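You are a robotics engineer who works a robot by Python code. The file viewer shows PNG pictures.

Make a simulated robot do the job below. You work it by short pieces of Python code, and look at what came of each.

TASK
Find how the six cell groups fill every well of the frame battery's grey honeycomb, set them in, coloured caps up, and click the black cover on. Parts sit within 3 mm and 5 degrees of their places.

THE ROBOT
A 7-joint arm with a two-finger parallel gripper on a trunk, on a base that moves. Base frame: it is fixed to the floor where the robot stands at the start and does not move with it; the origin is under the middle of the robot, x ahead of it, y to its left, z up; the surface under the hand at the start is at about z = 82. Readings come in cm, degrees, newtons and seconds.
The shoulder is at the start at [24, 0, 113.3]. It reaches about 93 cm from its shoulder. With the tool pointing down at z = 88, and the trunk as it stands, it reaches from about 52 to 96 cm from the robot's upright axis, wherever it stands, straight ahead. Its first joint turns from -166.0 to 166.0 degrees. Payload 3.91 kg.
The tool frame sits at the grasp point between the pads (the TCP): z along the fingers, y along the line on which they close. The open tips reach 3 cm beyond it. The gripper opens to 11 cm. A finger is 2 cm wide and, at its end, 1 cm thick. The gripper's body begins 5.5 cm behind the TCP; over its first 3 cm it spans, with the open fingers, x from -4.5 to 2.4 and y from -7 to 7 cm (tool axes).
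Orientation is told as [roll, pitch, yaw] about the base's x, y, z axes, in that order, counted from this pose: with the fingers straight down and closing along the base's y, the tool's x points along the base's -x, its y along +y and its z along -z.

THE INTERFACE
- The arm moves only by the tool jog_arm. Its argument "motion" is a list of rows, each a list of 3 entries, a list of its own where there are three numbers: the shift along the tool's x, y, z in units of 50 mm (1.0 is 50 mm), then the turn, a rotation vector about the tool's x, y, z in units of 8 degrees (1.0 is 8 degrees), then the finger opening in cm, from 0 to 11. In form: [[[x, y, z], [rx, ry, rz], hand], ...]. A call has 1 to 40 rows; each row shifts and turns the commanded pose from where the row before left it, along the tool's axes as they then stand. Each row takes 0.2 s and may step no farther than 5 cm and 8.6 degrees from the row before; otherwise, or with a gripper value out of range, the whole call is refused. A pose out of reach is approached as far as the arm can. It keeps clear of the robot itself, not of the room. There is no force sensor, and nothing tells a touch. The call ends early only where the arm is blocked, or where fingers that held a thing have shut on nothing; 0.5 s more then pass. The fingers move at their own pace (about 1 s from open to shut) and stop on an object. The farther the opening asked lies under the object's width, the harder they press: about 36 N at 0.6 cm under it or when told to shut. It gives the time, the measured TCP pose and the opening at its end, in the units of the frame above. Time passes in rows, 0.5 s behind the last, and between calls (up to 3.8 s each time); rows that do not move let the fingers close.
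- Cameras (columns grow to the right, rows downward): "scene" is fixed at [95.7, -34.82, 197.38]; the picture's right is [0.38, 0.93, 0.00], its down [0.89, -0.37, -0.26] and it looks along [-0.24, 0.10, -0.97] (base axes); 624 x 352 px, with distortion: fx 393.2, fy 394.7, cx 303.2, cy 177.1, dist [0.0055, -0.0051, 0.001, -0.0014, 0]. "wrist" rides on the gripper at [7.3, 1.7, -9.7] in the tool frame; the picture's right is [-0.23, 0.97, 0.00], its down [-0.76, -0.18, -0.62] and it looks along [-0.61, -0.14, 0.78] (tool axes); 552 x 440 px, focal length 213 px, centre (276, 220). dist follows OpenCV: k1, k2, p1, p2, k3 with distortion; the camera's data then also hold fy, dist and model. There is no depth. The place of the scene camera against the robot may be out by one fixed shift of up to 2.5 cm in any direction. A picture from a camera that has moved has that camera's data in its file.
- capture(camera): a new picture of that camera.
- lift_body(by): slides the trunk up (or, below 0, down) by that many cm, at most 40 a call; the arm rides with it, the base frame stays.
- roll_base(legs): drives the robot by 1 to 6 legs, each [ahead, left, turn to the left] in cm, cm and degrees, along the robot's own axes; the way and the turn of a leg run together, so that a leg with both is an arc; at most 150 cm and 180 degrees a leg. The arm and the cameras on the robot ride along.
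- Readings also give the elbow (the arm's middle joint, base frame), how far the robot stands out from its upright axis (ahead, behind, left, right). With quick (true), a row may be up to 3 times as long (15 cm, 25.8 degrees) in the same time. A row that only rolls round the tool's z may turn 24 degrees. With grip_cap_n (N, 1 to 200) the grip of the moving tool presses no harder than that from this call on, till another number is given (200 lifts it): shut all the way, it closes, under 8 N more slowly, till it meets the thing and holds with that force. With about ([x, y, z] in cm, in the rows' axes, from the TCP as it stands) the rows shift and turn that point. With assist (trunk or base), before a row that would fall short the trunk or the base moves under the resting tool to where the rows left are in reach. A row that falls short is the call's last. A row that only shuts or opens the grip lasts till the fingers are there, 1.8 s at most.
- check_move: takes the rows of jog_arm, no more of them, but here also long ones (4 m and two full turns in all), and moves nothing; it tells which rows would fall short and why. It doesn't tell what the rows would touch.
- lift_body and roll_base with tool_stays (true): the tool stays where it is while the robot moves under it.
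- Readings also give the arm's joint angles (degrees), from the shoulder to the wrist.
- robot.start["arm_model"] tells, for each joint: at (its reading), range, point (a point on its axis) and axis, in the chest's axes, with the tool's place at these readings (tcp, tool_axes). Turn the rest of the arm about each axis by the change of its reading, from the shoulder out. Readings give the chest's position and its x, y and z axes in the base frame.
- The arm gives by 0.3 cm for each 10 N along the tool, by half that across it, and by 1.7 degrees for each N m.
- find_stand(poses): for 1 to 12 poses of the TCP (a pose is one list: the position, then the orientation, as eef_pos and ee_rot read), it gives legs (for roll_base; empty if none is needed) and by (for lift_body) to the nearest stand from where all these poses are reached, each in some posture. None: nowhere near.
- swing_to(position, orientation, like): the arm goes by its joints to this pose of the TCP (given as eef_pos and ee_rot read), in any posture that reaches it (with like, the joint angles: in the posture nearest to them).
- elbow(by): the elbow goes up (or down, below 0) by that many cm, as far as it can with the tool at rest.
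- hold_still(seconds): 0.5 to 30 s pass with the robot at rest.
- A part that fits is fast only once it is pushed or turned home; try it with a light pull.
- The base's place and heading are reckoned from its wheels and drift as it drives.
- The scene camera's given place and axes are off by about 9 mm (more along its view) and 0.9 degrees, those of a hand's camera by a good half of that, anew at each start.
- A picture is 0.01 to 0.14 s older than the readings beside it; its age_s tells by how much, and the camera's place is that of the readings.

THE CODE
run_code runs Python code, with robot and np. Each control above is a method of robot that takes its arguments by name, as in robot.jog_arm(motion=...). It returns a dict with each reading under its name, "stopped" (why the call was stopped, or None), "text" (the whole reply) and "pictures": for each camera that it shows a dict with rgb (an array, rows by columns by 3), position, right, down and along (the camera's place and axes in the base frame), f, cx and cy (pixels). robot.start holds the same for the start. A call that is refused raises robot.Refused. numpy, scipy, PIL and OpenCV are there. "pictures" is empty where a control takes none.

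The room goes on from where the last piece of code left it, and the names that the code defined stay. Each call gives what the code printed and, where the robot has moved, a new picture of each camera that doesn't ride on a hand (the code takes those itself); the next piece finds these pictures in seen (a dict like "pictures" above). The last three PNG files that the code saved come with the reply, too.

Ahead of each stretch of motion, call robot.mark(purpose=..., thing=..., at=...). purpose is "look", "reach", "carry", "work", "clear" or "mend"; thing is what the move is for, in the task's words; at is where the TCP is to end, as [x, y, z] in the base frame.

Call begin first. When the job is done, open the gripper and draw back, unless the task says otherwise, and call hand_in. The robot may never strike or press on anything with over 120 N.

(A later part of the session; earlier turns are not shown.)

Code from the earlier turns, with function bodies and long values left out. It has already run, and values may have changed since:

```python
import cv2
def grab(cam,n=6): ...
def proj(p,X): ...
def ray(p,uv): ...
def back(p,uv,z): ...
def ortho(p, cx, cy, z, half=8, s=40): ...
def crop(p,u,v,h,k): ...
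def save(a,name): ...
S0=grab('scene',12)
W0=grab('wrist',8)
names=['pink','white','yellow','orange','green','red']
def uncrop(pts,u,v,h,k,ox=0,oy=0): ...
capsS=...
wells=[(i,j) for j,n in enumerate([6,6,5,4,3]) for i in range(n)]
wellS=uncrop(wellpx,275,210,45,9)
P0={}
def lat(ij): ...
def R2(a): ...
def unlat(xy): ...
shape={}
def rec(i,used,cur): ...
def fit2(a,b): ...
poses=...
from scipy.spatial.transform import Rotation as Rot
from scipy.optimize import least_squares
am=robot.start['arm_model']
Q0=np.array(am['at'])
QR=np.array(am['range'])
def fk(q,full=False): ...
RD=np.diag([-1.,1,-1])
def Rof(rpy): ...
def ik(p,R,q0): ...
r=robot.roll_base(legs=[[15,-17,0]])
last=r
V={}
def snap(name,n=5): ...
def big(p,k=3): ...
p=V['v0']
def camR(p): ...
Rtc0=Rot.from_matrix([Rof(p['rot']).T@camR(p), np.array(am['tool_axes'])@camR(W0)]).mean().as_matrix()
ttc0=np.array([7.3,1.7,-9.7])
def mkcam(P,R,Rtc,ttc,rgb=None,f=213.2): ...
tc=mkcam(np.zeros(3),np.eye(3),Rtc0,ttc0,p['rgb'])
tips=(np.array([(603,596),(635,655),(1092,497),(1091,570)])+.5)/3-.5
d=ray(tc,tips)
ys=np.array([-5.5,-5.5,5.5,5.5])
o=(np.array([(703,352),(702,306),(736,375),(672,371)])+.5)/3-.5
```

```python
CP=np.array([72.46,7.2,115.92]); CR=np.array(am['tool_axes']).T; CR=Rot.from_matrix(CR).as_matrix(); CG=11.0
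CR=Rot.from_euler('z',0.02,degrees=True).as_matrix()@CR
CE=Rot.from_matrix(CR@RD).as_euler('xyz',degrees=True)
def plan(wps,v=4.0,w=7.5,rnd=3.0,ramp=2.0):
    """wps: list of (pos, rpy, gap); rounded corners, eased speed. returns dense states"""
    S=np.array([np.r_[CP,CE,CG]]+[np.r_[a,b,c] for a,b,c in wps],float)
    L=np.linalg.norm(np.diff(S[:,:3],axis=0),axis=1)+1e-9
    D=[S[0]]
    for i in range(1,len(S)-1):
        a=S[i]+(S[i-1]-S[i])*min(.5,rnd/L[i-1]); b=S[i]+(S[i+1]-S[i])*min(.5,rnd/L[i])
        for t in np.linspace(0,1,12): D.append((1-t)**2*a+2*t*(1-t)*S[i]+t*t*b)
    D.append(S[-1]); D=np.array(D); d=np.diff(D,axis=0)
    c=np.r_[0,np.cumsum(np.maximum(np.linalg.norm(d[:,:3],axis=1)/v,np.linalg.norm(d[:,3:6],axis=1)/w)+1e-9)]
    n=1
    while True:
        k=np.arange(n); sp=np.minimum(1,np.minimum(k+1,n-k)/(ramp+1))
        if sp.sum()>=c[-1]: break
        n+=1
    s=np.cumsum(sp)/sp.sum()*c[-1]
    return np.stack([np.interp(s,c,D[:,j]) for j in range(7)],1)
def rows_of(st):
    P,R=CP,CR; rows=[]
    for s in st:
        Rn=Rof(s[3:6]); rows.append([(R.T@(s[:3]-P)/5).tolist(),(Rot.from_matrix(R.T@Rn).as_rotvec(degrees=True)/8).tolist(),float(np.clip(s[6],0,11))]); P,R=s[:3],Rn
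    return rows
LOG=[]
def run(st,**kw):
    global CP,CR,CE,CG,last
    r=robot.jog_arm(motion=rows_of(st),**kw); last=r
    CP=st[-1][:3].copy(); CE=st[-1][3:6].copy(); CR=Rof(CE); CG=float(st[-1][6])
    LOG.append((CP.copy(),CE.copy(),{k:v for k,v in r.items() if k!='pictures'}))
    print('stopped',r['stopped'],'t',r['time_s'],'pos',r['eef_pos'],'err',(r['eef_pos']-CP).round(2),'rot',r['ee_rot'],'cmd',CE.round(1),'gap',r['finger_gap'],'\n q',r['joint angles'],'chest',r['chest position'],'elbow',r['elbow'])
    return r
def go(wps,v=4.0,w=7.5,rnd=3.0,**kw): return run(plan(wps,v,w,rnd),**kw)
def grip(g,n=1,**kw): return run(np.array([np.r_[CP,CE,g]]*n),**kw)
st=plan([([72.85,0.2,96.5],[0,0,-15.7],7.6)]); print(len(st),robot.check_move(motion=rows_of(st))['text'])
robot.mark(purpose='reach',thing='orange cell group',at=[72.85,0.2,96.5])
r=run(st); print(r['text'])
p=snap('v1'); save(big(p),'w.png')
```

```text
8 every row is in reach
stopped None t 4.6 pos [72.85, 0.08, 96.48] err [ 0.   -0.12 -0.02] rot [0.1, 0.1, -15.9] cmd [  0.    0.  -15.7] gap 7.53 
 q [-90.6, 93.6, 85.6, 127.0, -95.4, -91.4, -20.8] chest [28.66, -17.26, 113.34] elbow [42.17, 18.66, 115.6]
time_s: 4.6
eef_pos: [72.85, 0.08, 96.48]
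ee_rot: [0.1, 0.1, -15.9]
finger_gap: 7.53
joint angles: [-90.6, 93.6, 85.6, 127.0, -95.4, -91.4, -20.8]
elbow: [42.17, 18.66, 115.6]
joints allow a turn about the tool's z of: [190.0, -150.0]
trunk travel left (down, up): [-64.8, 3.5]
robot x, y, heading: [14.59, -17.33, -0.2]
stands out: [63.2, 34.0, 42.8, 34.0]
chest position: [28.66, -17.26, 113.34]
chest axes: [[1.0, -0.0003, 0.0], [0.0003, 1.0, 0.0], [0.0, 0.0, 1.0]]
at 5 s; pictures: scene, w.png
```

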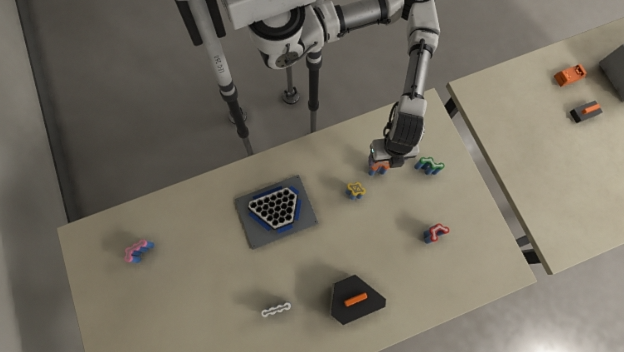

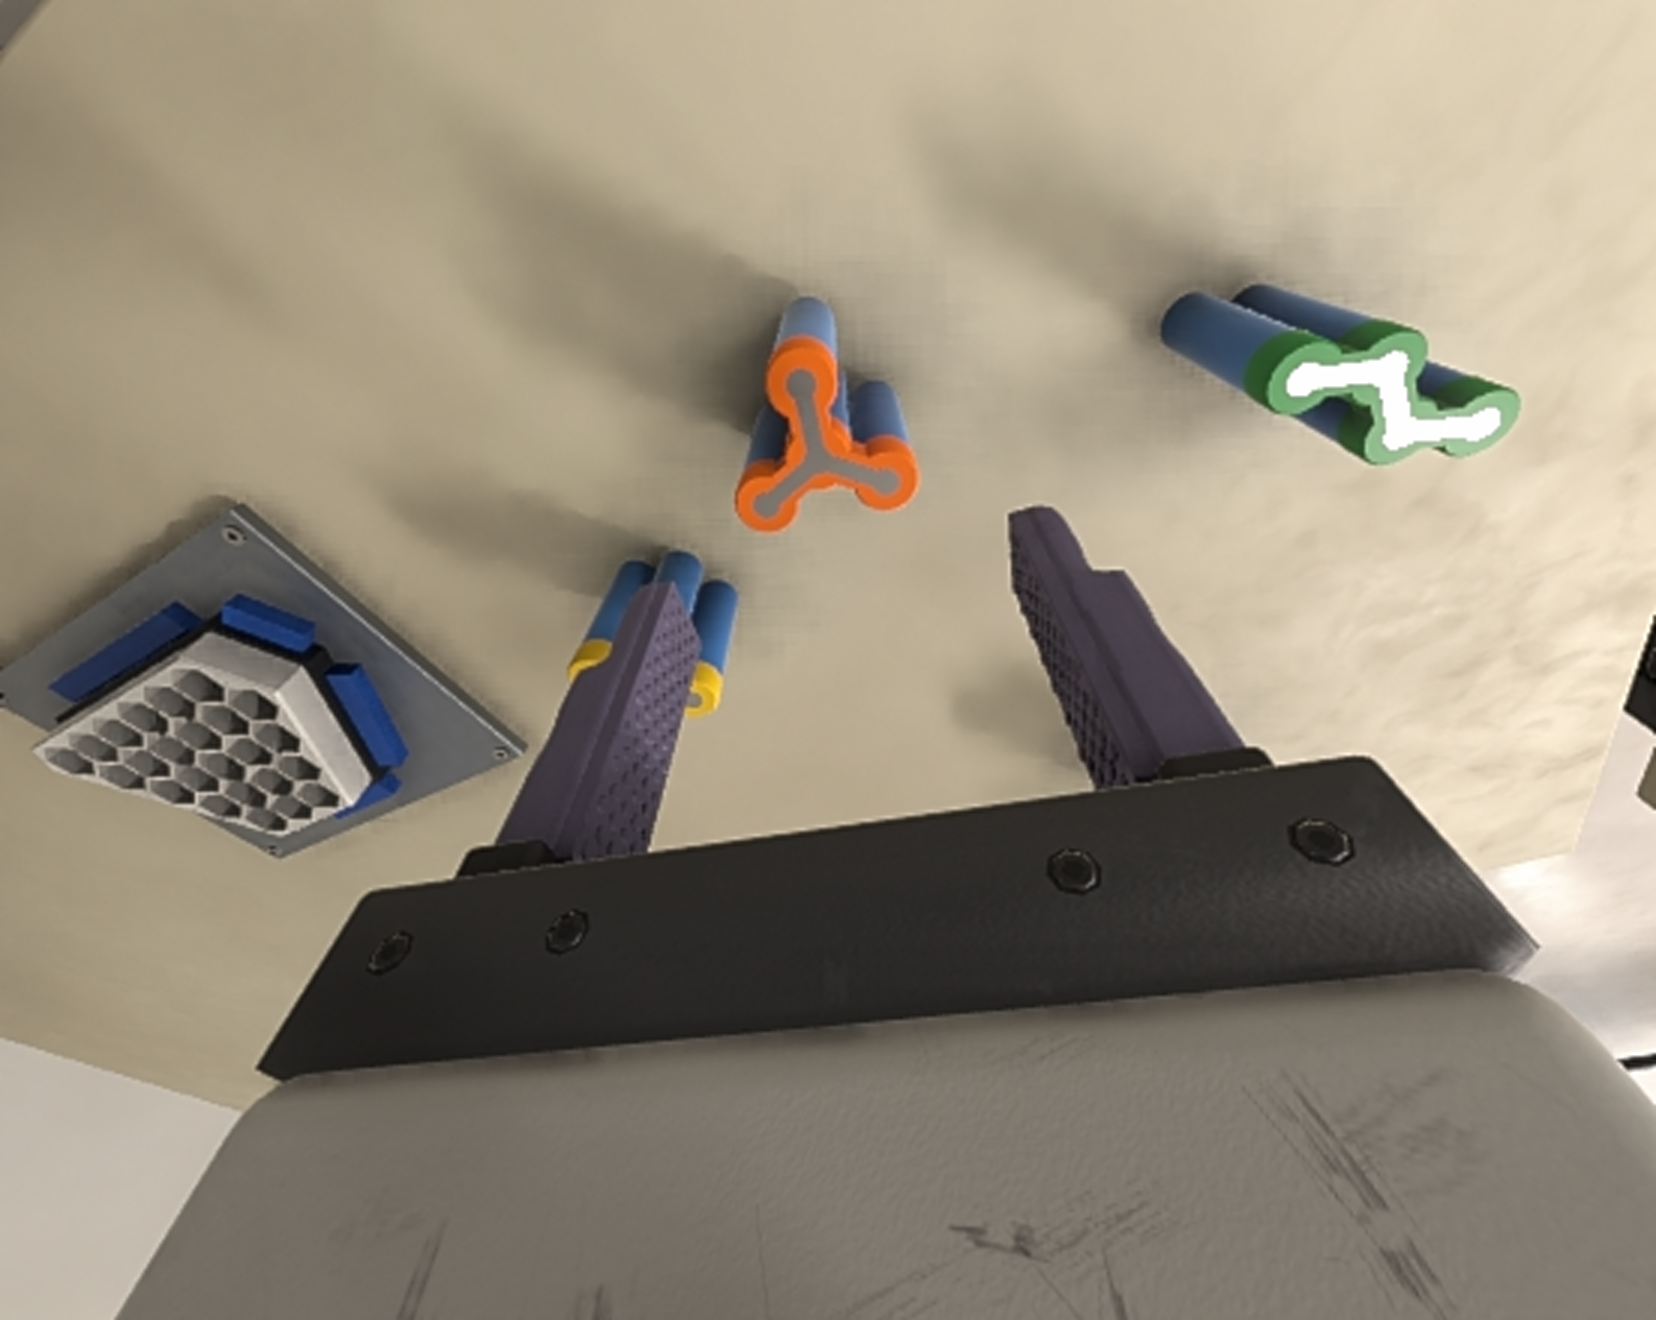

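```python
p=V['v1']; p0=V['v0']
save(np.hstack([crop(p,275,138,45,9),crop(p,465,125,45,9)]),'a.png')
save(np.hstack([crop(p,215,215,45,9),crop(p,355,195,45,9)]),'b.png')
save(crop(p,88,225,90,8)[200:1250],'c.png')
```

```text
at 5 s; pictures: a.png, b.png, c.png
```

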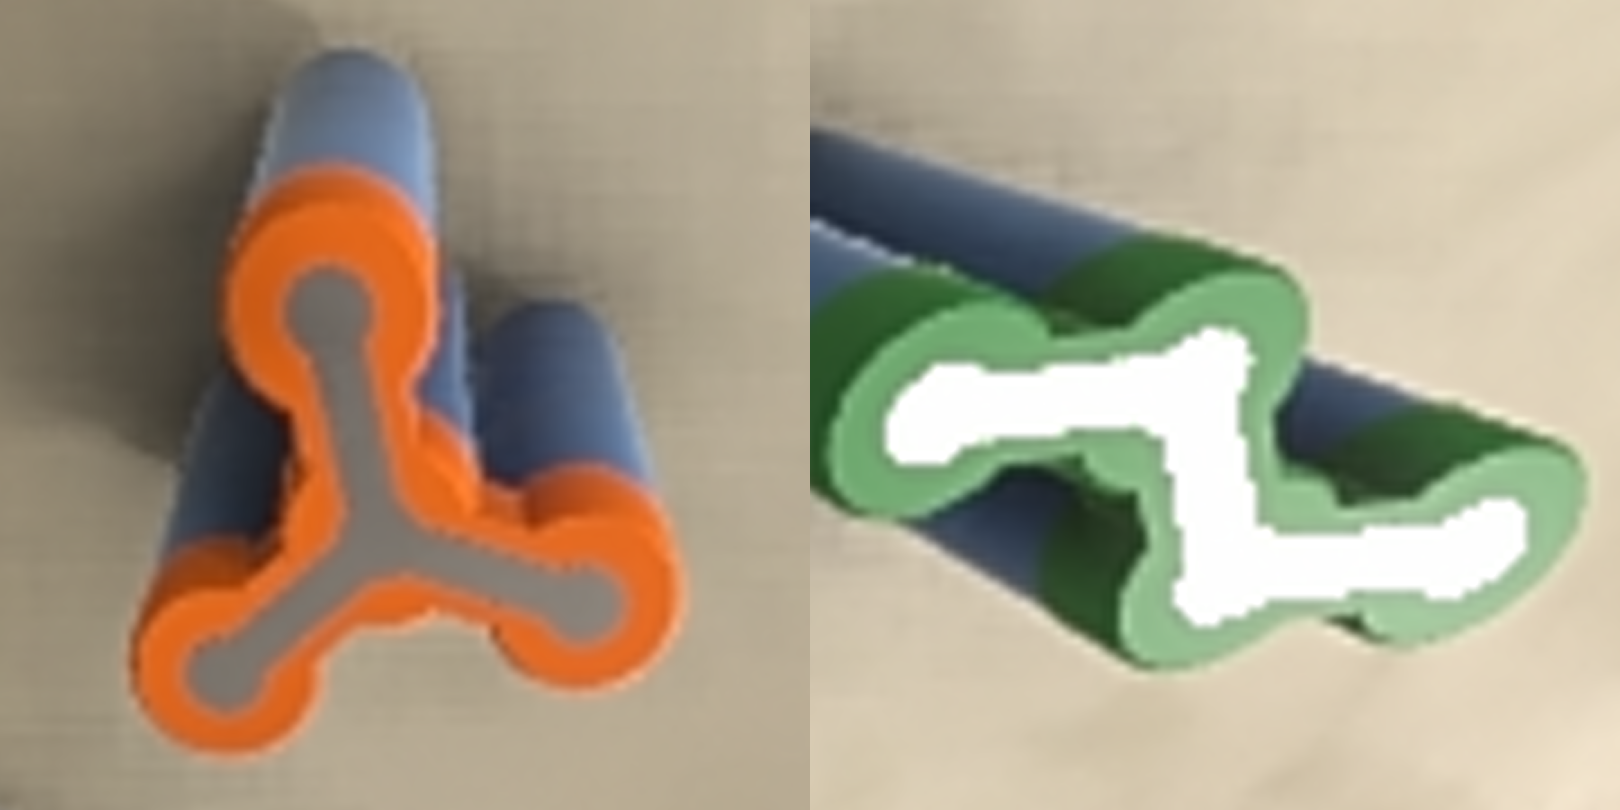

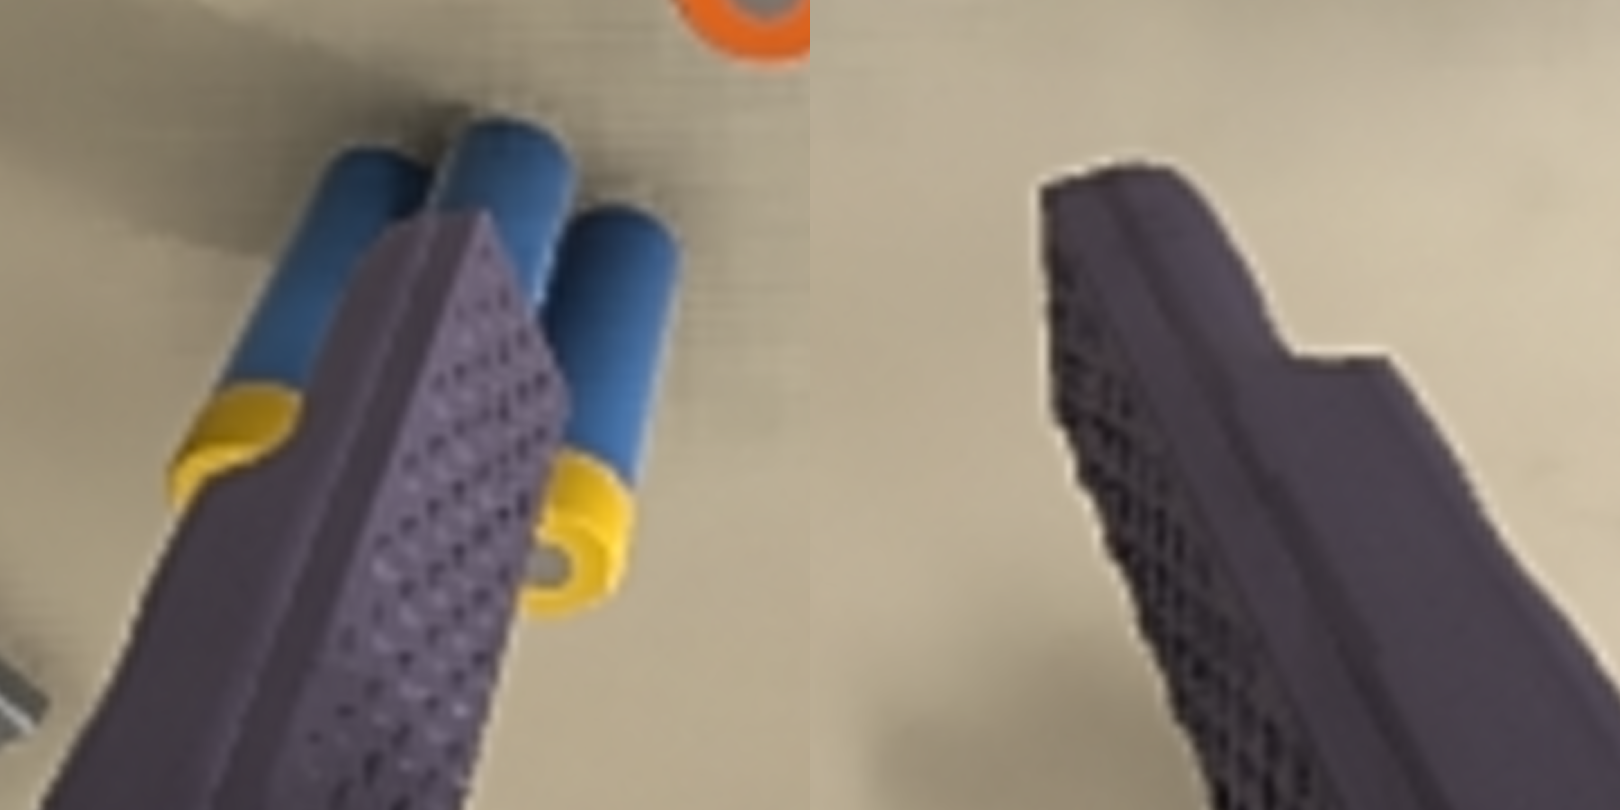

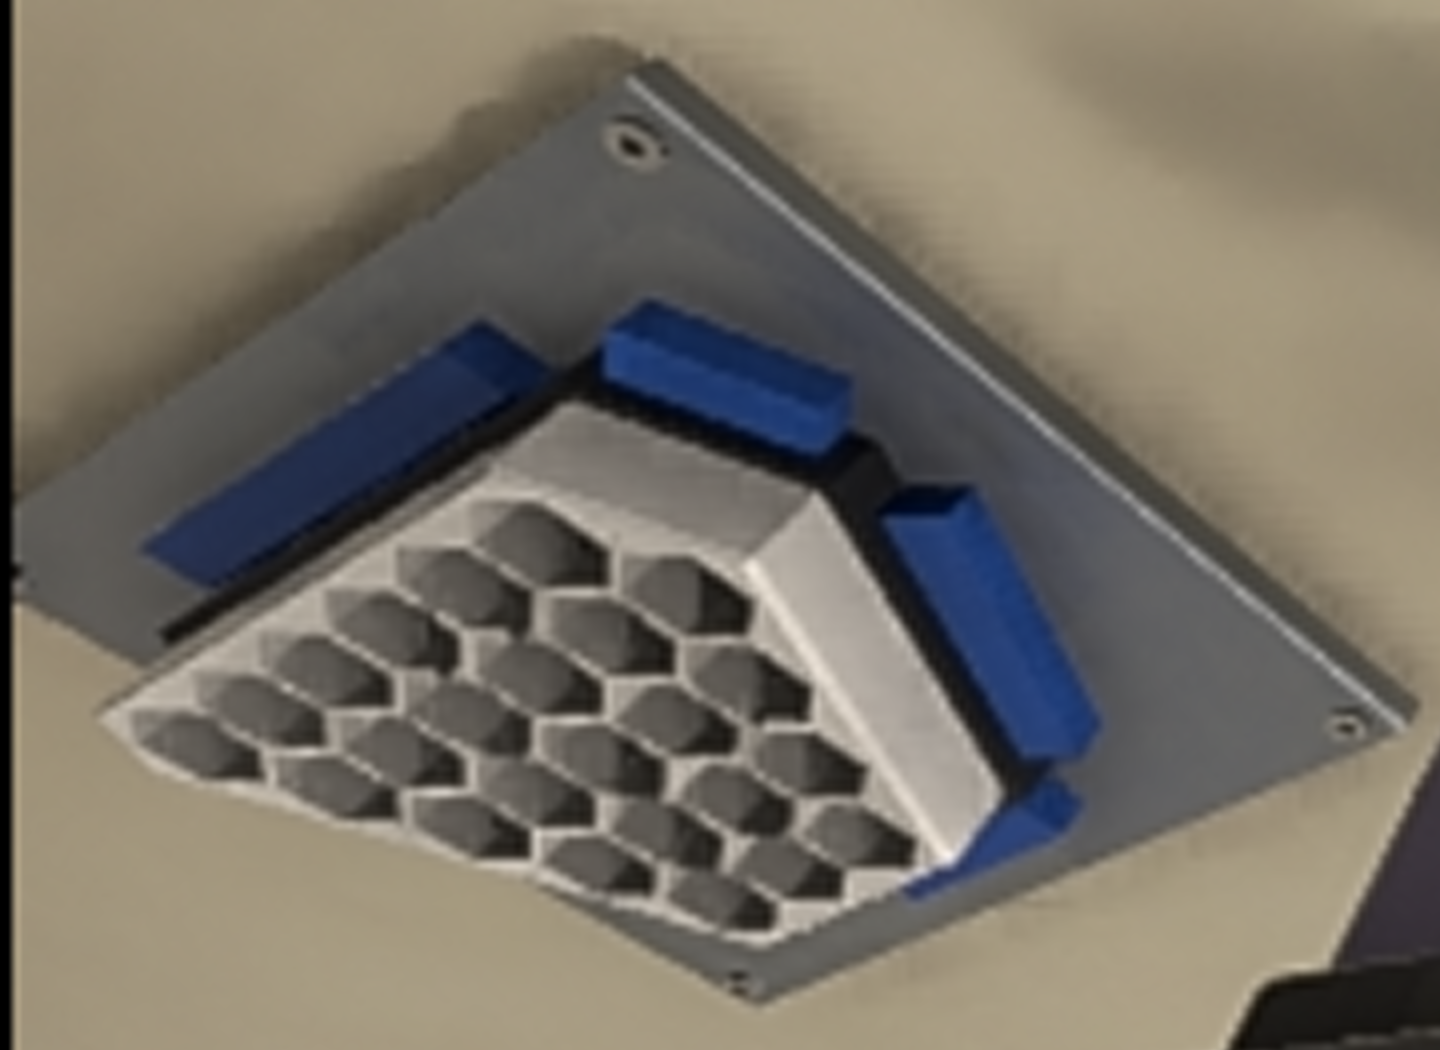

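```python
save(np.hstack([crop(p0,236,112,22,12),crop(p0,324,129,22,12),crop(p0,195,151,22,12)]),'a.png')
save(crop(p0,82,143,80,9)[230:1220],'c.png')
save(np.hstack([crop(p0,298,217,22,12),crop(p0,120,251,22,12)]),'b.png')
```

```text
at 5 s; pictures: a.png, c.png, b.png
```

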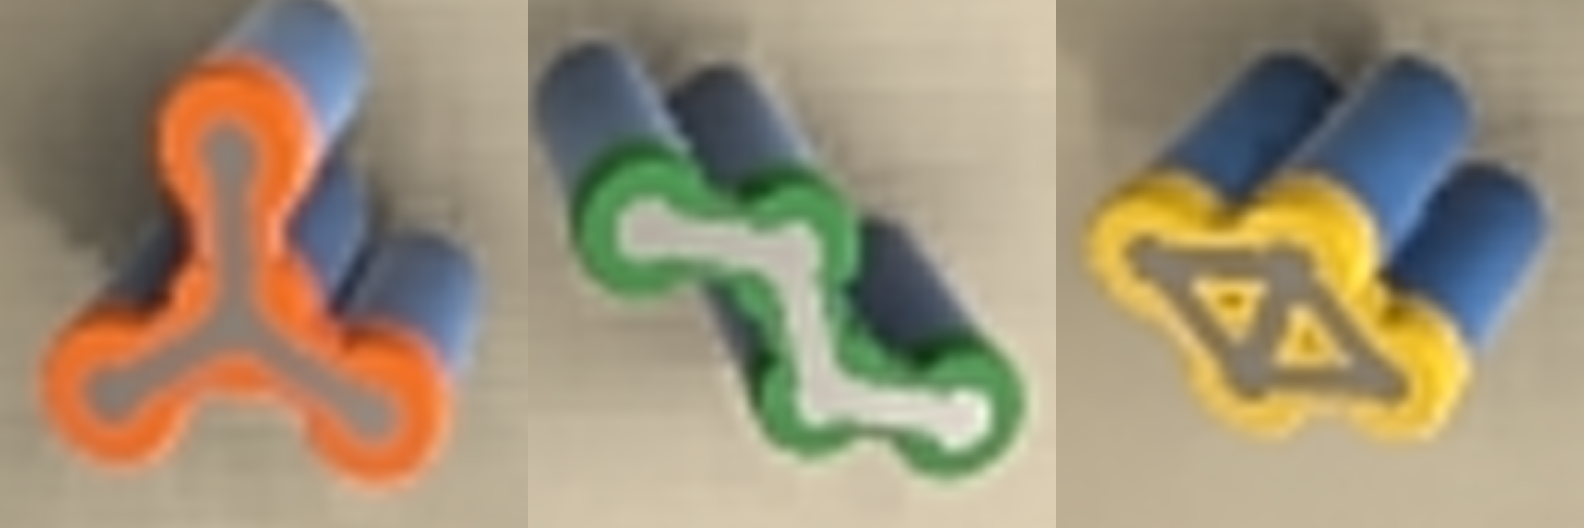

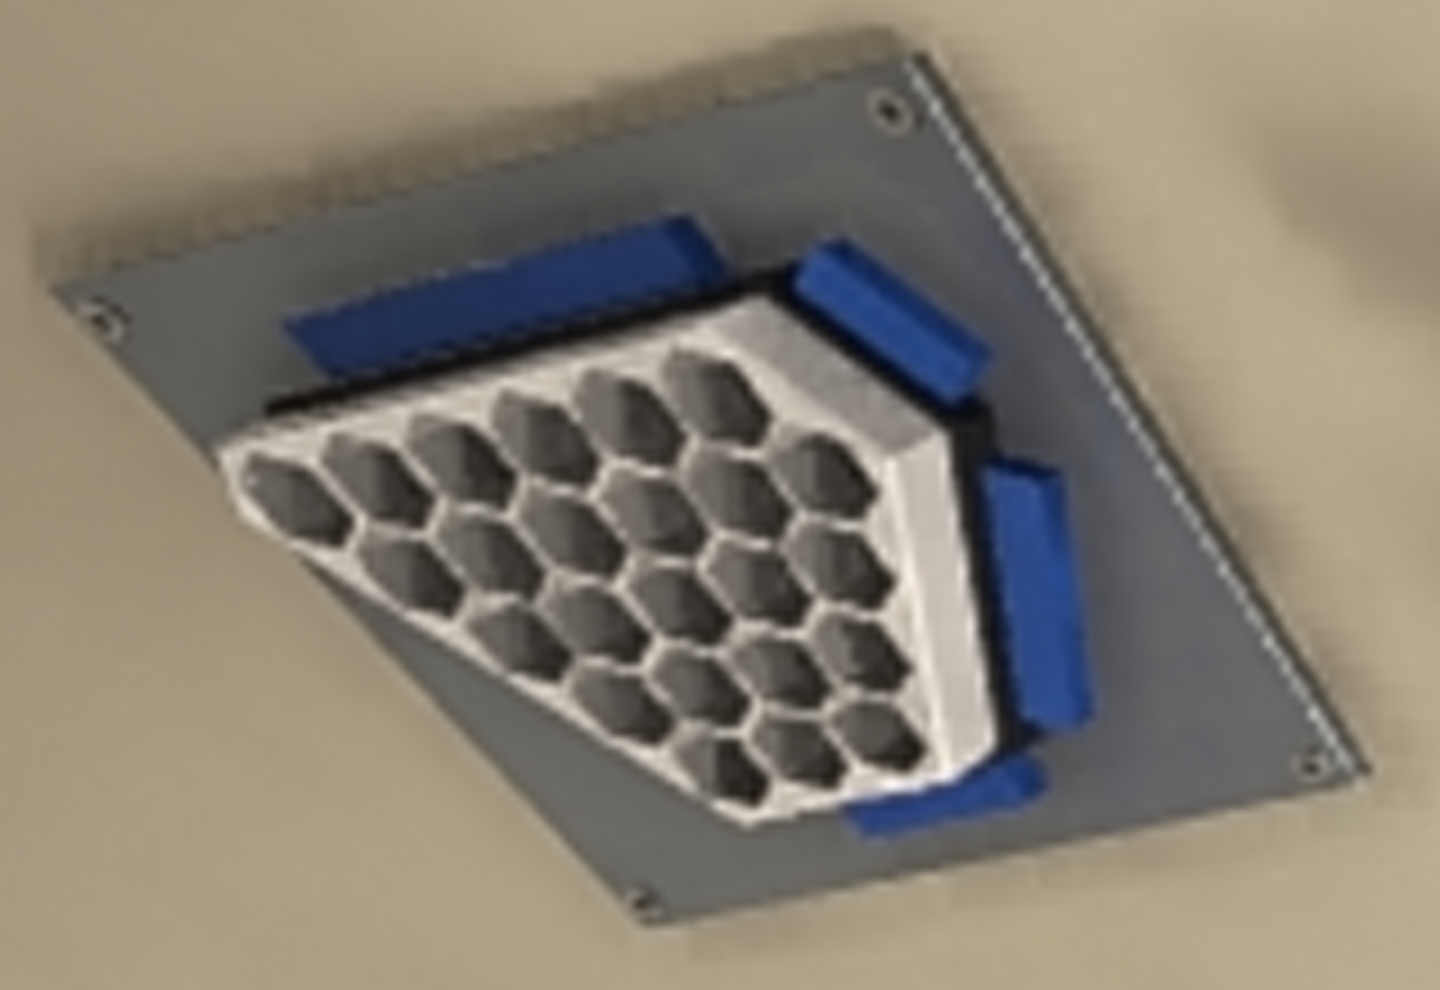

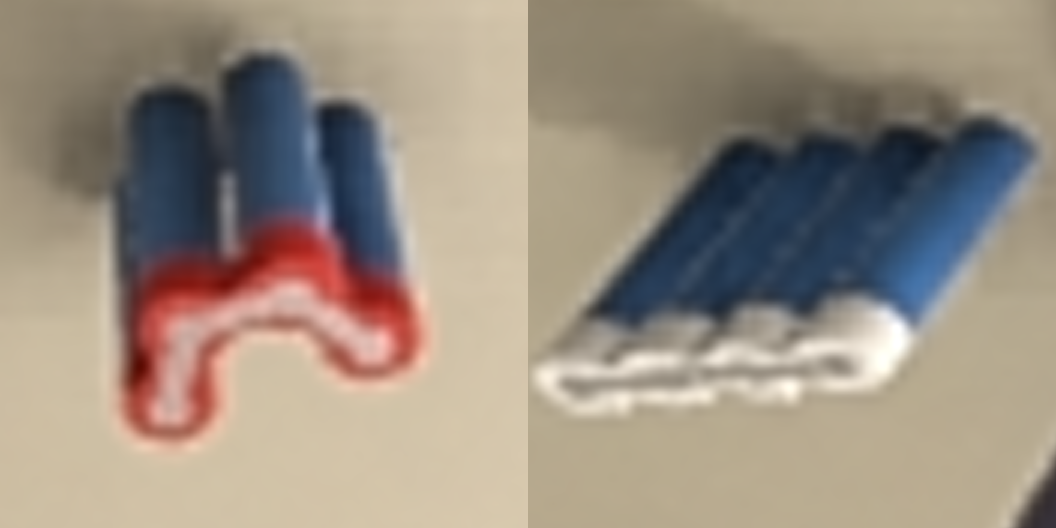

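```python
V['v0']['CP']=np.array([72.46,7.2,115.92]); V['v0']['CR']=Rof([0,-0.07,0.06])
OB=[] # view, key, idx, uv, sigma
def add(view,key,uvs,idx=None,s=0.4):
    for k,uv in enumerate(uvs): OB.append((view,key,k if idx is None else idx[k],np.array(uv),s))
for n in names: add('S',n,capsS[n],s=0.25)
add('S','well',wellS,s=0.3)
add('S','screw',uncrop([(69,314),(604,106),(766,504),(211,723)],275,210,45,9),s=.3)
add('v0','screw',uncrop([(101,322),(890,111),(1311,767),(642,902)],82,143,80,9,0,-230),s=.3)
add('v1','screw',uncrop([(632,146),(1346,726),(738,983)],88,225,90,8,0,-200),[1,2,3],s=.3)
add('v0','orange',uncrop([(234,333),(231,148),(372,412),(114,396)],236,112,22,12))
add('v0','green',uncrop([(644,231),(791,252),(826,396),(961,420)],324,129,22,12,528))
add('v0','yellow',uncrop([(1149,260),(1291,266),(1390,386),(1256,378)],195,151,22,12,1056))
add('v0','red',uncrop([(170,406),(182,336),(292,296),(372,347)],298,217,22,12))
add('v0','white',uncrop([(578,386),(848,364)],120,251,22,12,528),[0,3],s=.7)
add('v1','orange',uncrop([(378,535),(329,309),(584,603),(226,672)],275,138,45,9),s=.3)
add('v1','green',uncrop([(938,414),(1205,375),(1215,585),(1478,545)],465,125,45,9,810),s=.6)
add('v1','yellow',uncrop([(540,565)],215,215,45,9),[2])
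add('v0','hc',uncrop([(692,333),(888,459),(944,778),(746,825)],82,143,80,9,0,-230),s=.6)
add('v1','hc',uncrop([(488,470),(750,563),(950,862),(766,945)],88,225,90,8,0,-200),s=.6)
add('S','hc',uncrop([(513,198),(599,265),(567,505),(397,570)],275,210,45,9),s=.5)
FT=[(11.0,np.vstack([uncrop([(456,158),(556,340)],195,225,45,9),uncrop([(977,178),(969,405)],390,190,45,9,810)])),
    (7.55,np.vstack([uncrop([(484,210),(571,396)],215,215,45,9),uncrop([(1040,187),(1054,410)],355,195,45,9,810)]))]
def best_pose(p):
    R=Rot.from_matrix([Rof(p['rot']),camR(p)@Rtc0.T]).mean().as_matrix()
    P=(p['eef']+p['position']-R@ttc0)/2
    return P,R
SH={n:lat(shape[n])-lat(shape[n]).mean(0) for n in names}; WL=lat(wells)-lat([(2,2)])
par={'hr':np.zeros(3),'ht':np.zeros(3),'sr':np.zeros(3),'st':np.zeros(3),'pitch':[2.03],'ztop':[88.7],'well':[72.5,-32.5,0,86],'tip':[0.9,3.0,0.0],'screw':[72.5,-32,0,82.6,7,9],'hcz':[0.]}
par['hc']=back(S0,[o[3] for o in OB if o[:2]==('S','hc')],86)[:,:2].ravel()
for n in names:
    th,t=fit2(SH[n],P0[n]); par[n]=[t[0]-1.3,t[1]+2.2,th]
for v in ['v0','v1']: par[v]=np.zeros(6)
def rv(d): return Rot.from_rotvec(d,degrees=True).as_matrix()
def toolpose(q,v):
    p=V[v]
    if 'bp' not in p: p['bp']=best_pose(p)
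    P,R=p['bp']; d=np.array(q.get(v,np.zeros(6))); return P+d[:3],rv(d[3:])@R
def cam(q,v):
    if v[0]=='S':
        M=rv(q['sr'])@camR(S0); c=dict(S0 if v=='S' else V[v]); c.update(position=S0['position']+q['st'],right=M[:,0],down=M[:,1],along=M[:,2]); return c
    if v=='T': return mkcam(np.zeros(3),np.eye(3),rv(q['hr'])@Rtc0,ttc0+q['ht'])
    return mkcam(*toolpose(q,v),rv(q['hr'])@Rtc0,ttc0+q['ht'],V[v]['rgb'])
def z3(xy,z): xy=np.atleast_2d(xy); return np.c_[xy,np.full(len(xy),z)]
def pts(q,key):
    a=q[key]
    if key in names: return z3(q['pitch'][0]*SH[key]@R2(a[2]).T+a[:2],q['ztop'][0])
    if key=='well': return z3(q['pitch'][0]*WL@R2(a[2]).T+a[:2],a[3])
    if key=='screw': return z3(np.array([(-1,-1),(-1,1),(1,1),(1,-1)])*a[4:6]@R2(a[2]).T+a[:2],a[3])
    if key=='hc': return z3(np.reshape(a,(-1,2)),q['well'][3]+q['hcz'][0])
def res_pts(q):
    r=[];C={};X={}
    for v,k,i,uv,s in OB:
        if v not in C: C[v]=cam(q,v)
        if (v,k) not in X: X[v,k]=proj(C[v],pts(q,k))
        r.append((X[v,k][i]-uv)/s)
    return np.concatenate(r)
def res_tip(q):
    w,z,e=q['tip']; c=cam(q,'T')
    return np.concatenate([((proj(c,[(w,-g/2-e,z),(-w,-g/2-e,z),(w,g/2+e,z),(-w,g/2+e,z)])-uv)/0.4).ravel() for g,uv in FT])
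def res_prior(q):
    r=[q['hr']/.5,q['ht']/.5,q['sr']/.9,q['st']/2,[(q['tip'][1]-3)/.2,q['tip'][2]/.05,q['hcz'][0]/.05]]
    for v in V:
        if v in q: r.append(q[v]/np.array([.05]*3+[.08]*3))
    return np.concatenate(r)
def solve(q,fun,keys=None,loss='soft_l1',show=True):
    keys=keys or list(q); q={k:np.array(v,float) for k,v in q.items()}; sz=np.cumsum([0]+[len(q[k]) for k in keys])
    un=lambda x:{**q,**{k:x[sz[i]:sz[i+1]] for i,k in enumerate(keys)}}
    r=least_squares(lambda x:fun(un(x)),np.concatenate([q[k] for k in keys]),loss=loss,x_scale='jac',max_nfev=40)
    sd=np.sqrt(np.diag(np.linalg.pinv(r.jac.T@r.jac)))
    if show:
        print('rms',np.sqrt((r.fun**2).mean()).round(2),len(r.fun))
        for i,k in enumerate(keys): print(' ',k,r.x[sz[i]:sz[i+1]].round(3),'+-',sd[sz[i]:sz[i+1]].round(2))
    return un(r.x)
np.set_printoptions(suppress=True,linewidth=160)
par=solve(par,lambda q:np.r_[res_pts(q),res_tip(q),res_prior(q)])
print(res_tip(par).round(1))
```

```text
rms 0.62 239
  hr [ 0.614 -0.263 -0.174] +- [0.13 0.14 0.16]
  ht [ 0.438 -0.158  0.155] +- [0.07 0.05 0.21]
  sr [ 0.435  0.52  -0.479] +- [0.34 0.43 0.19]
  st [-0.462  0.059  1.206] +- [0.88 0.7  0.52]
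  pitch [2.052] +- [0.01]
  ztop [88.647] +- [0.24]
  well [ 72.083 -32.918  -1.074  85.616] +- [0.14 0.2  0.33 0.27]
  tip [0.936 2.986 0.01 ] +- [0.02 0.19 0.04]
  screw [ 72.041 -33.36   -1.109  82.864   7.244   9.618] +- [0.14 0.21 0.2  0.26 0.04 0.06]
  hcz [0.003] +- [0.05]
  hc [ 67.357 -27.977  70.458 -26.166  77.009 -30.16   76.986 -35.745] +- [0.13 0.21 0.13 0.19 0.16 0.24 0.17 0.25]
  pink [  68.179  -73.516 -172.435] +- [0.27 0.42 1.37]
  white [ 97.787 -43.262  -5.4  ] +- [0.22 0.26 0.81]
  yellow [ 76.078  -9.757 -15.998] +- [0.1  0.1  1.14]
  orange [71.669 -0.013 73.027] +- [0.08 0.06 0.44]
  green [ 77.601  14.041 -21.789] +- [0.11 0.07 0.51]
  red [96.031  6.251 70.667] +- [0.17 0.1  1.05]
  v0 [-0.023  0.001 -0.004  0.011  0.015 -0.018] +- [0.05 0.04 0.05 0.07 0.08 0.07]
  v1 [ 0.023 -0.001  0.003 -0.018 -0.017  0.015] +- [0.05 0.04 0.05 0.07 0.08 0.07]
[ 0.3  0.4 -0.2  0.7  0.   0.4  0.4  0.5  0.3 -0.7 -0.4  0.2 -0.2 -0.5 -0.4 -1.5]
at 5 s; pictures: none, as the robot has not moved
```

```python
from scipy.ndimage import map_coordinates, gaussian_filter
def gmask(q,gap):
    c=cam(q,'T'); m=np.zeros((440,552),np.uint8)
    for sg in (-1,1):
        for z0,z1,t0,t1,w0,w1 in [(3,0.2,1.0,1.25,.95,1.0),(0.6,-5.5,2.0,2.3,1.0,1.25)]:
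            X=[(x*w,sg*(gap/2+y*t),z) for z,t,w in((z0,t0,w0),(z1,t1,w1)) for x in(-1,1) for y in(0,1)]
            cv2.fillConvexPoly(m,cv2.convexHull(proj(c,X).round().astype(np.int32)),1)
    cv2.fillPoly(m,[np.array([(122,296),(457,251),(513,315),(551,380),(551,439),(36,439),(85,356)])],1)
    return cv2.dilate(m,np.ones((7,7),np.uint8))
def img(v):
    p=S0 if v=='S' else V[v]
    if 'sm' not in p: p['sm']=gaussian_filter(p['rgb'],(0.6,0.6,0))
    return p['sm']
def find_edge(v,uv,n,rng,thr=8,sign=0):
    t=np.arange(-rng,rng+.01,.1); I=img(v)
    def samp(o):
        Q=uv[:,None]+(t+o)[None,:,None]*n[:,None]
        return np.stack([map_coordinates(I[...,c],[Q[...,1],Q[...,0]],order=1,mode='nearest') for c in range(3)],-1)
    d=(samp(.6)-samp(-.6))/1.2
    g=np.linalg.norm(d,axis=-1) if sign==0 else sign*d.sum(-1)/1.73
    g=gaussian_filter(g,(0,3),mode='nearest'); k=g.argmax(1); ok=(k>1)&(k<len(t)-2)&(g.max(1)>thr)
    return uv+t[k][:,None]*n,ok
par['cell']=np.array([0.8,6.5,1.0]) # radius,height,cap height
def body(q,key,v):
    """rotation, origin (centre of cap tops), cell xy"""
    n=key.split('@')[0]; a=q[key]; C=q['pitch'][0]*SH[n]
    if '@' not in key: return rv([0,0,a[2]]),np.r_[a[:2],q['ztop'][0]],C
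    R=Rot.from_euler('zyx',a[[5,4,3]],degrees=True).as_matrix()
    if '@h' in key:
        P,Rt=toolpose(q,v); Rt=Rt@RD; return Rt@R,P+Rt@a[:3],C
    return R,a[:3],C
def cyl_local(q,C,ci,ang,lev):
    r,H,hk=q['cell']; z=np.where(lev<0,-hk,-lev*H)
    return np.c_[C[ci]+r*np.c_[np.cos(ang),np.sin(ang)],z]
def occl(E,X,cs,r,z0,z1):
    d=X-E; t0=np.clip((z0-E[2])/d[:,2],0,1); t1=np.clip((z1-E[2])/d[:,2],0,1)
    t=np.clip(((cs-E[:2])@d[:,:2].T)/(d[:,:2]**2).sum(1),t0,t1)
    return (np.linalg.norm(E[:2]+t[:,None]*d[:,:2]-cs,axis=1)<r)&(X[:,2]<=z0+1e-6)
def inview(q,v,uv):
    h,w=img(v).shape[:2]; ok=(uv[:,0]>4)&(uv[:,0]<w-5)&(uv[:,1]>4)&(uv[:,1]<h-5)
    if v[0]!='S':
        m=gmask(q,V[v]['gap']); ok&=m[np.clip(uv[:,1].round().astype(int),0,h-1),np.clip(uv[:,0].round().astype(int),0,w-1)]==0
    return ok
def hidden_by(q,v,Xw,keys,mg=.2):
    h=np.zeros(len(Xw),bool)
    for k in keys:
        R,O,C=body(q,k,v); E=R.T@(cam(q,v)['position']-O); X=(Xw-O)@R
        for i in range(4):
            h|=occl(E,X,C[i],q['cell'][0]+mg,mg,-q['cell'][1]-mg)
            for j in range(i):
                if np.linalg.norm(C[i]-C[j])<2.2: h|=occl(E,X,(C[i]+C[j])/2,.5+mg,mg,-1)
    return h
def det_cyl(q,v,key,rng=2.5,others=(),zmin=None):
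    R,O,C=body(q,key,v); c=cam(q,v); E=R.T@(c['position']-O); r,H,hk=q['cell']; L=[]
    for i in range(4):
        e=E[:2]-C[i]; a0=np.arctan2(e[1],e[0]); da=np.arccos(min(1,r/np.linalg.norm(e)))
        L+=[(i,a,0,0) for a in np.radians(np.arange(0,360,15))]
        if da>.8:
            L+=[(i,a0+a*da,l,0) for a in np.linspace(-.8,.8,9) for l in(1,-1)]
            L+=[(i,a0+s*da,l,1) for s in(-1,1) for l in np.linspace(.25,.92,8)]
    L=np.array(L); ci=L[:,0].astype(int); ang=L[:,1]; lev=L[:,2]; sil=L[:,3]>0
    X=cyl_local(q,C,ci,ang,lev); T=np.where(sil[:,None],[0,0,1.],np.c_[-np.sin(ang),np.cos(ang),0*ang]); ok=np.ones(len(L),bool)
    for i in range(4):
        ok&=~(occl(E,X,C[i],r+.15,0,-H)&(ci!=i))
        ok&=~(occl(E,E+(X-E)*3,C[i],r+.1,0,-H)&(ci!=i)&sil)
        for j in range(i):
            if np.linalg.norm(C[i]-C[j])<2.2: ok&=~occl(E,X,(C[i]+C[j])/2,.75,0,-hk)
    # top rim against own cap side: weak edge
    e=E[:2]-X[:,:2]; ok&=~((lev==0)&((e*np.c_[np.cos(ang),np.sin(ang)]).sum(1)>0))
    Xw=X@R.T+O; uv=proj(c,Xw); t=proj(c,(X+.01*T)@R.T+O)-uv; n=np.c_[t[:,1],-t[:,0]]; n/=np.linalg.norm(n,axis=1)[:,None]
    ok&=inview(q,v,uv)&~hidden_by(q,v,Xw,others)&((Xw-c['position'])@c['along']>3)
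    if zmin: ok&=Xw[:,2]>zmin
    m,o=find_edge(v,uv,n,rng); ok&=o
    return dict(v=v,key=key,ci=ci[ok],ang=ang[ok],lev=lev[ok],uv=m[ok],n=n[ok])
def model_uv(q,e):
    if 'fn' in e: return proj(cam(q,e['v']),e['fn'](q))
    R,O,C=body(q,e['key'],e['v']); return proj(cam(q,e['v']),cyl_local(q,C,e['ci'],e['ang'],e['lev'])@R.T+O)
def res_edges(q,ED): return np.concatenate([((model_uv(q,e)-e['uv'])*e['n']).sum(1)/e.get('s',.35) for e in ED])
def overlay(q,es,size=800,pad=10):
    es=es if isinstance(es,list) else [es]; U=np.vstack([e['uv'] for e in es]); c=(U.max(0)+U.min(0))/2; h=(U.max(0)-U.min(0)).max()/2+pad; k=size/(2*h)+1e-6
    v=es[0]['v']; im=crop(S0 if v=='S' else V[v],c[0],c[1],h,k).copy()
    for e in es:
        for a,col in((e['uv'],(255,0,255)),(model_uv(q,e),(0,255,0))):
            for x in (a-c+h)*k: cv2.circle(im,(int(x[0]),int(x[1])),2,col,-1)
    return im[:size,:size]
EDG={}
for rng in (3,2):
    for v,k in [('v1','orange'),('v1','green'),('v1','yellow'),('v0','orange'),('v0','green'),('v0','yellow'),('v0','red')]: EDG[v,k]=det_cyl(par,v,k,rng if v=='v1' else 2)
    full=lambda q:np.r_[res_pts(q),res_tip(q),res_prior(q),res_edges(q,EDG.values())]
    par=solve(par,full,show=rng==2)
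save(np.hstack([overlay(par,EDG['v1','orange']),overlay(par,EDG['v1','green'])]),'a.png')
```

```text
rms 1.18 831
  hr [ 0.425 -0.147 -0.27 ] +- [0.09 0.09 0.15]
  ht [ 0.43  -0.215  0.112] +- [0.07 0.04 0.21]
  sr [ 0.797  0.424 -0.478] +- [0.31 0.37 0.19]
  st [-0.797 -0.408  0.558] +- [0.76 0.64 0.46]
  pitch [2.018] +- [0.01]
  ztop [88.716] +- [0.24]
  well [ 72.077 -32.689  -1.012  85.637] +- [0.14 0.18 0.34 0.26]
  tip [0.937 2.988 0.016] +- [0.02 0.19 0.04]
  screw [ 72.033 -33.119  -0.989  82.891   7.216   9.558] +- [0.13 0.18 0.2  0.25 0.04 0.05]
  hcz [-0.006] +- [0.05]
  hc [ 67.362 -27.784  70.449 -25.988  76.973 -29.924  76.957 -35.48 ] +- [0.13 0.2  0.13 0.18 0.15 0.23 0.16 0.22]
  pink [  68.275  -72.945 -172.28 ] +- [0.26 0.37 1.49]
  white [ 97.622 -42.978  -5.345] +- [0.21 0.23 0.82]
  yellow [ 76.011  -9.665 -14.326] +- [0.09 0.09 0.39]
  orange [71.615  0.042 72.853] +- [0.08 0.07 0.21]
  green [ 77.516  14.051 -21.873] +- [0.1  0.07 0.2 ]
  red [95.914  6.312 71.116] +- [0.14 0.09 0.51]
  v0 [-0.021 -0.04   0.006  0.035 -0.005 -0.001] +- [0.05 0.06 0.05 0.07 0.07 0.06]
  v1 [ 0.022  0.041 -0.006 -0.028  0.011 -0.002] +- [0.05 0.06 0.05 0.07 0.07 0.06]
  cell [0.887 6.839 1.174] +- [0.01 0.04 0.02]
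at 5 s; pictures: a.png
```

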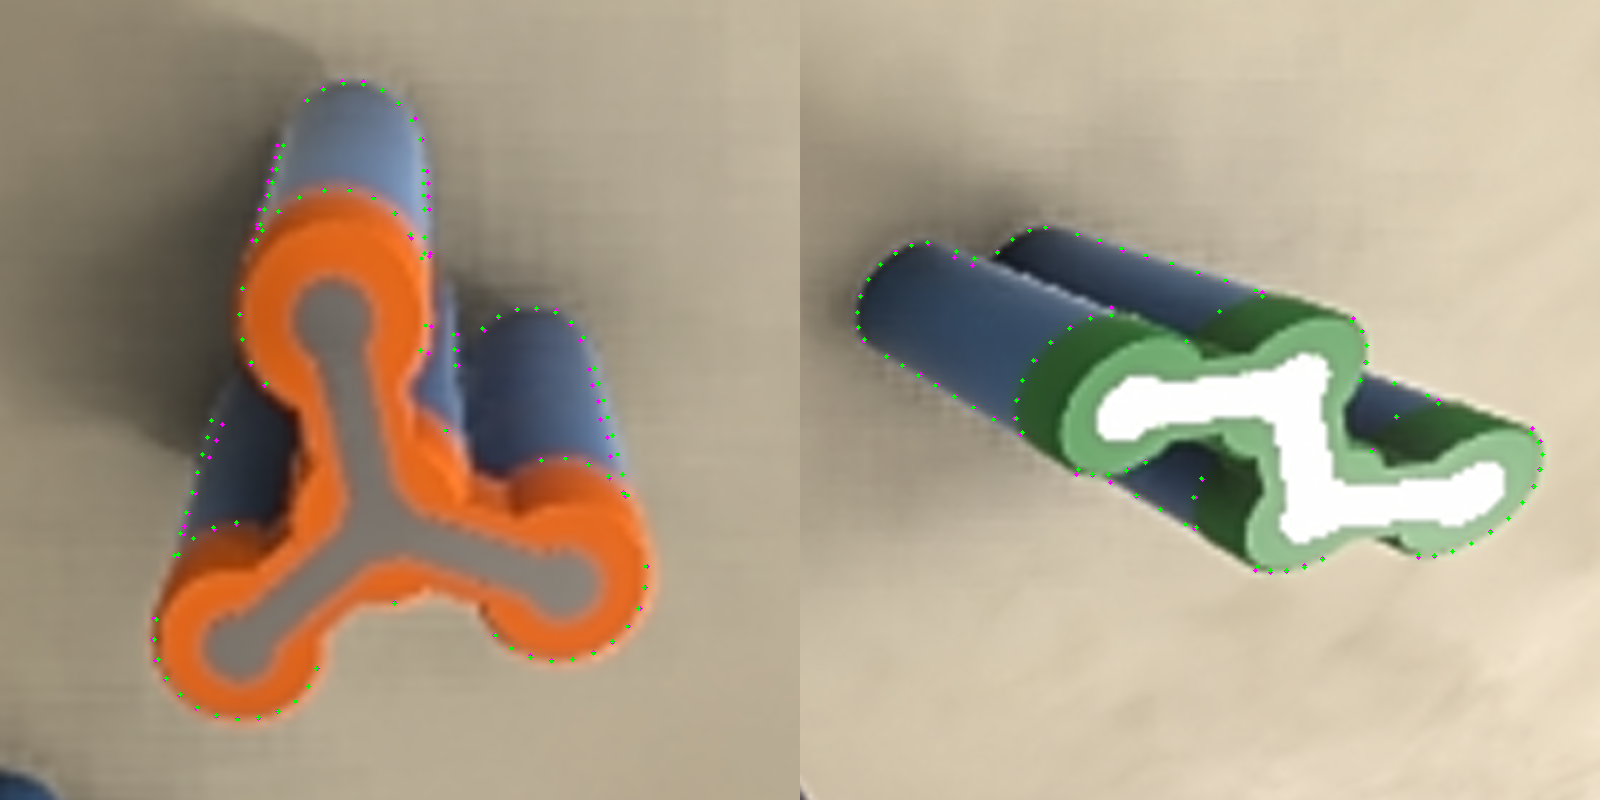

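```python
def grasp(n,i,j,near):
    X=pts(par,n); d=X[i]-X[j]; psi=np.degrees(np.arctan2(-d[0],d[1])); psi=(psi-near+90)%180-90+near
    return (X[i]+X[j])/2,psi,np.linalg.norm(d)+1.8
def cmd_off(v):
    P,R=toolpose(par,v); return P-V[v]['CP'],Rot.from_matrix(R@V[v]['CR'].T).as_rotvec(degrees=True)
g,psi,wd=grasp('orange',2,3,-15); dP,dR=cmd_off('v1'); print(g,psi,wd,dP,dR)
tgt=g+[0,0,.5]-dP
robot.mark(purpose='reach',thing='orange cell group',at=tgt.tolist())
go([(tgt,[0,0,psi-dR[2]],7.0)],v=2.5)
p=snap('v2')
for rng in (3,2):
    par['v2']=par.get('v2',np.zeros(6))
    for k in ('orange','green'): EDG['v2',k]=det_cyl(par,'v2',k,rng)
    par=solve(par,full,show=False)
def intool(v,X): P,R=toolpose(par,v); return (X-P)@R
print(intool('v2',pts(par,'orange')).round(2),par['ht'],par['hr'],par['pitch'],par['cell'],par['ztop'],cmd_off('v2'))
save(overlay(par,EDG['v2','orange'],900,50),'a.png')
```

```text
[72.57948938 -0.25504353 88.71558069] -17.147117096382487 5.294968083240347 [ 0.03482808 -0.09322257 -0.02588673] [ 0.10487959  0.11210443 -0.07874455]
stopped None t 6.4 pos [72.55, -0.25, 89.09] err [ 0.01 -0.09 -0.15] rot [0.2, 0.2, -16.8] cmd [  0.    0.  -17.1] gap 6.94 
 q [-90.5, 88.8, 95.5, 127.7, -85.6, -86.6, -20.5] chest [28.66, -17.26, 113.35] elbow [41.81, 18.86, 112.1]
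[[ 0.96 -0.04  0.51]
 [ 2.99 -0.03  0.51]
 [-0.06  1.71  0.51]
 [-0.04 -1.8   0.5 ]] [ 0.42437613 -0.21995875  0.11847535] [ 0.41848105 -0.13737781 -0.28545839] [2.02718498] [0.89717352 6.84426736 1.13956284] [88.55320355] (array([ 0.04287527, -0.05599134, -0.18537827]), array([0.18648476, 0.17988131, 0.32289109]))
at 6 s; pictures: scene, a.png
```

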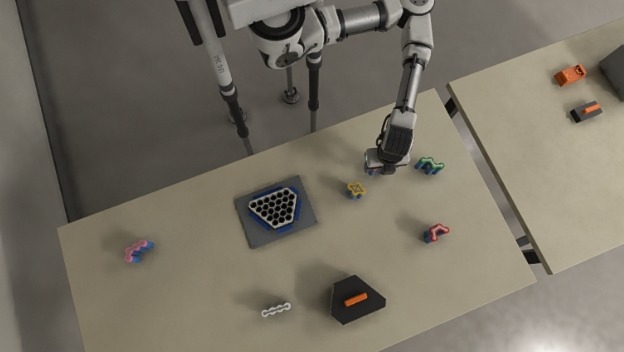

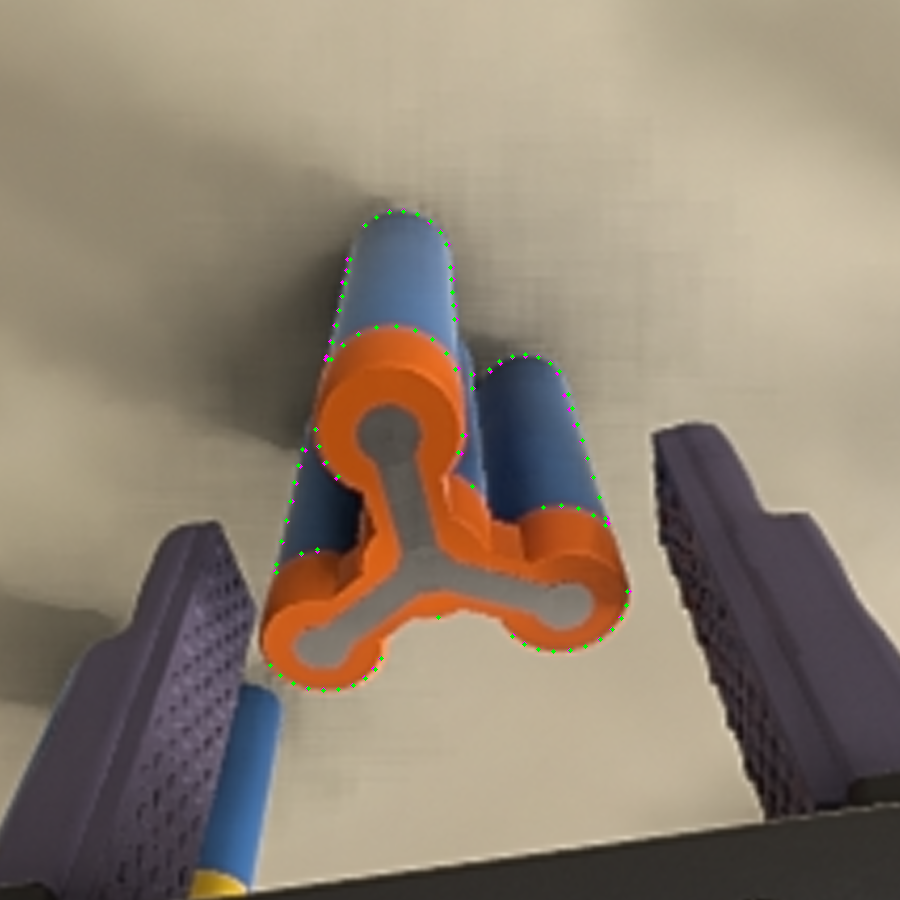

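```python
grip(4.5)
def init_held(n,v,vref=None,tag='@h'):
    P,R=toolpose(par,vref or v); Rt=R@RD; Rb,O,_=body(par,n,v)
    par[n+tag]=np.r_[Rt.T@(O-P),Rot.from_matrix(Rt.T@Rb).as_euler('zyx',degrees=True)[::-1]]
def fit_body(key,v,others=(),zmin=None,rngs=(4,2.5,1.8)):
    global par
    for rng in rngs:
        e=det_cyl(par,v,key,rng,others,zmin); a0=par[key].copy()
        par=solve(par,lambda q:np.r_[res_edges(q,[e]),(q[key]-a0)/3],[key],show=rng==rngs[-1])
    return e
p=snap('v3'); init_held('orange','v3','v2'); print(par['orange@h'])
e=fit_body('orange@h','v3'); save(overlay(par,e,900,50),'a.png')
```

```text
stopped None t 7.0 pos [72.56, -0.25, 89.09] err [ 0.02 -0.09 -0.15] rot [0.2, 0.2, -16.8] cmd [  0.    0.  -17.1] gap 5.35 
 q [-90.5, 88.8, 95.5, 127.7, -85.7, -86.6, -20.5] chest [28.66, -17.26, 113.35] elbow [41.81, 18.86, 112.1]
[-0.96175631 -0.04208597 -0.50659744 -0.12611239 -0.22633918 89.65650557]
rms 1.18 80
  orange@h [-0.988 -0.027 -0.481 -0.05  -0.426 89.89 ] +- [0.01 0.01 0.02 0.12 0.12 0.16]
at 7 s; pictures: scene, a.png
```

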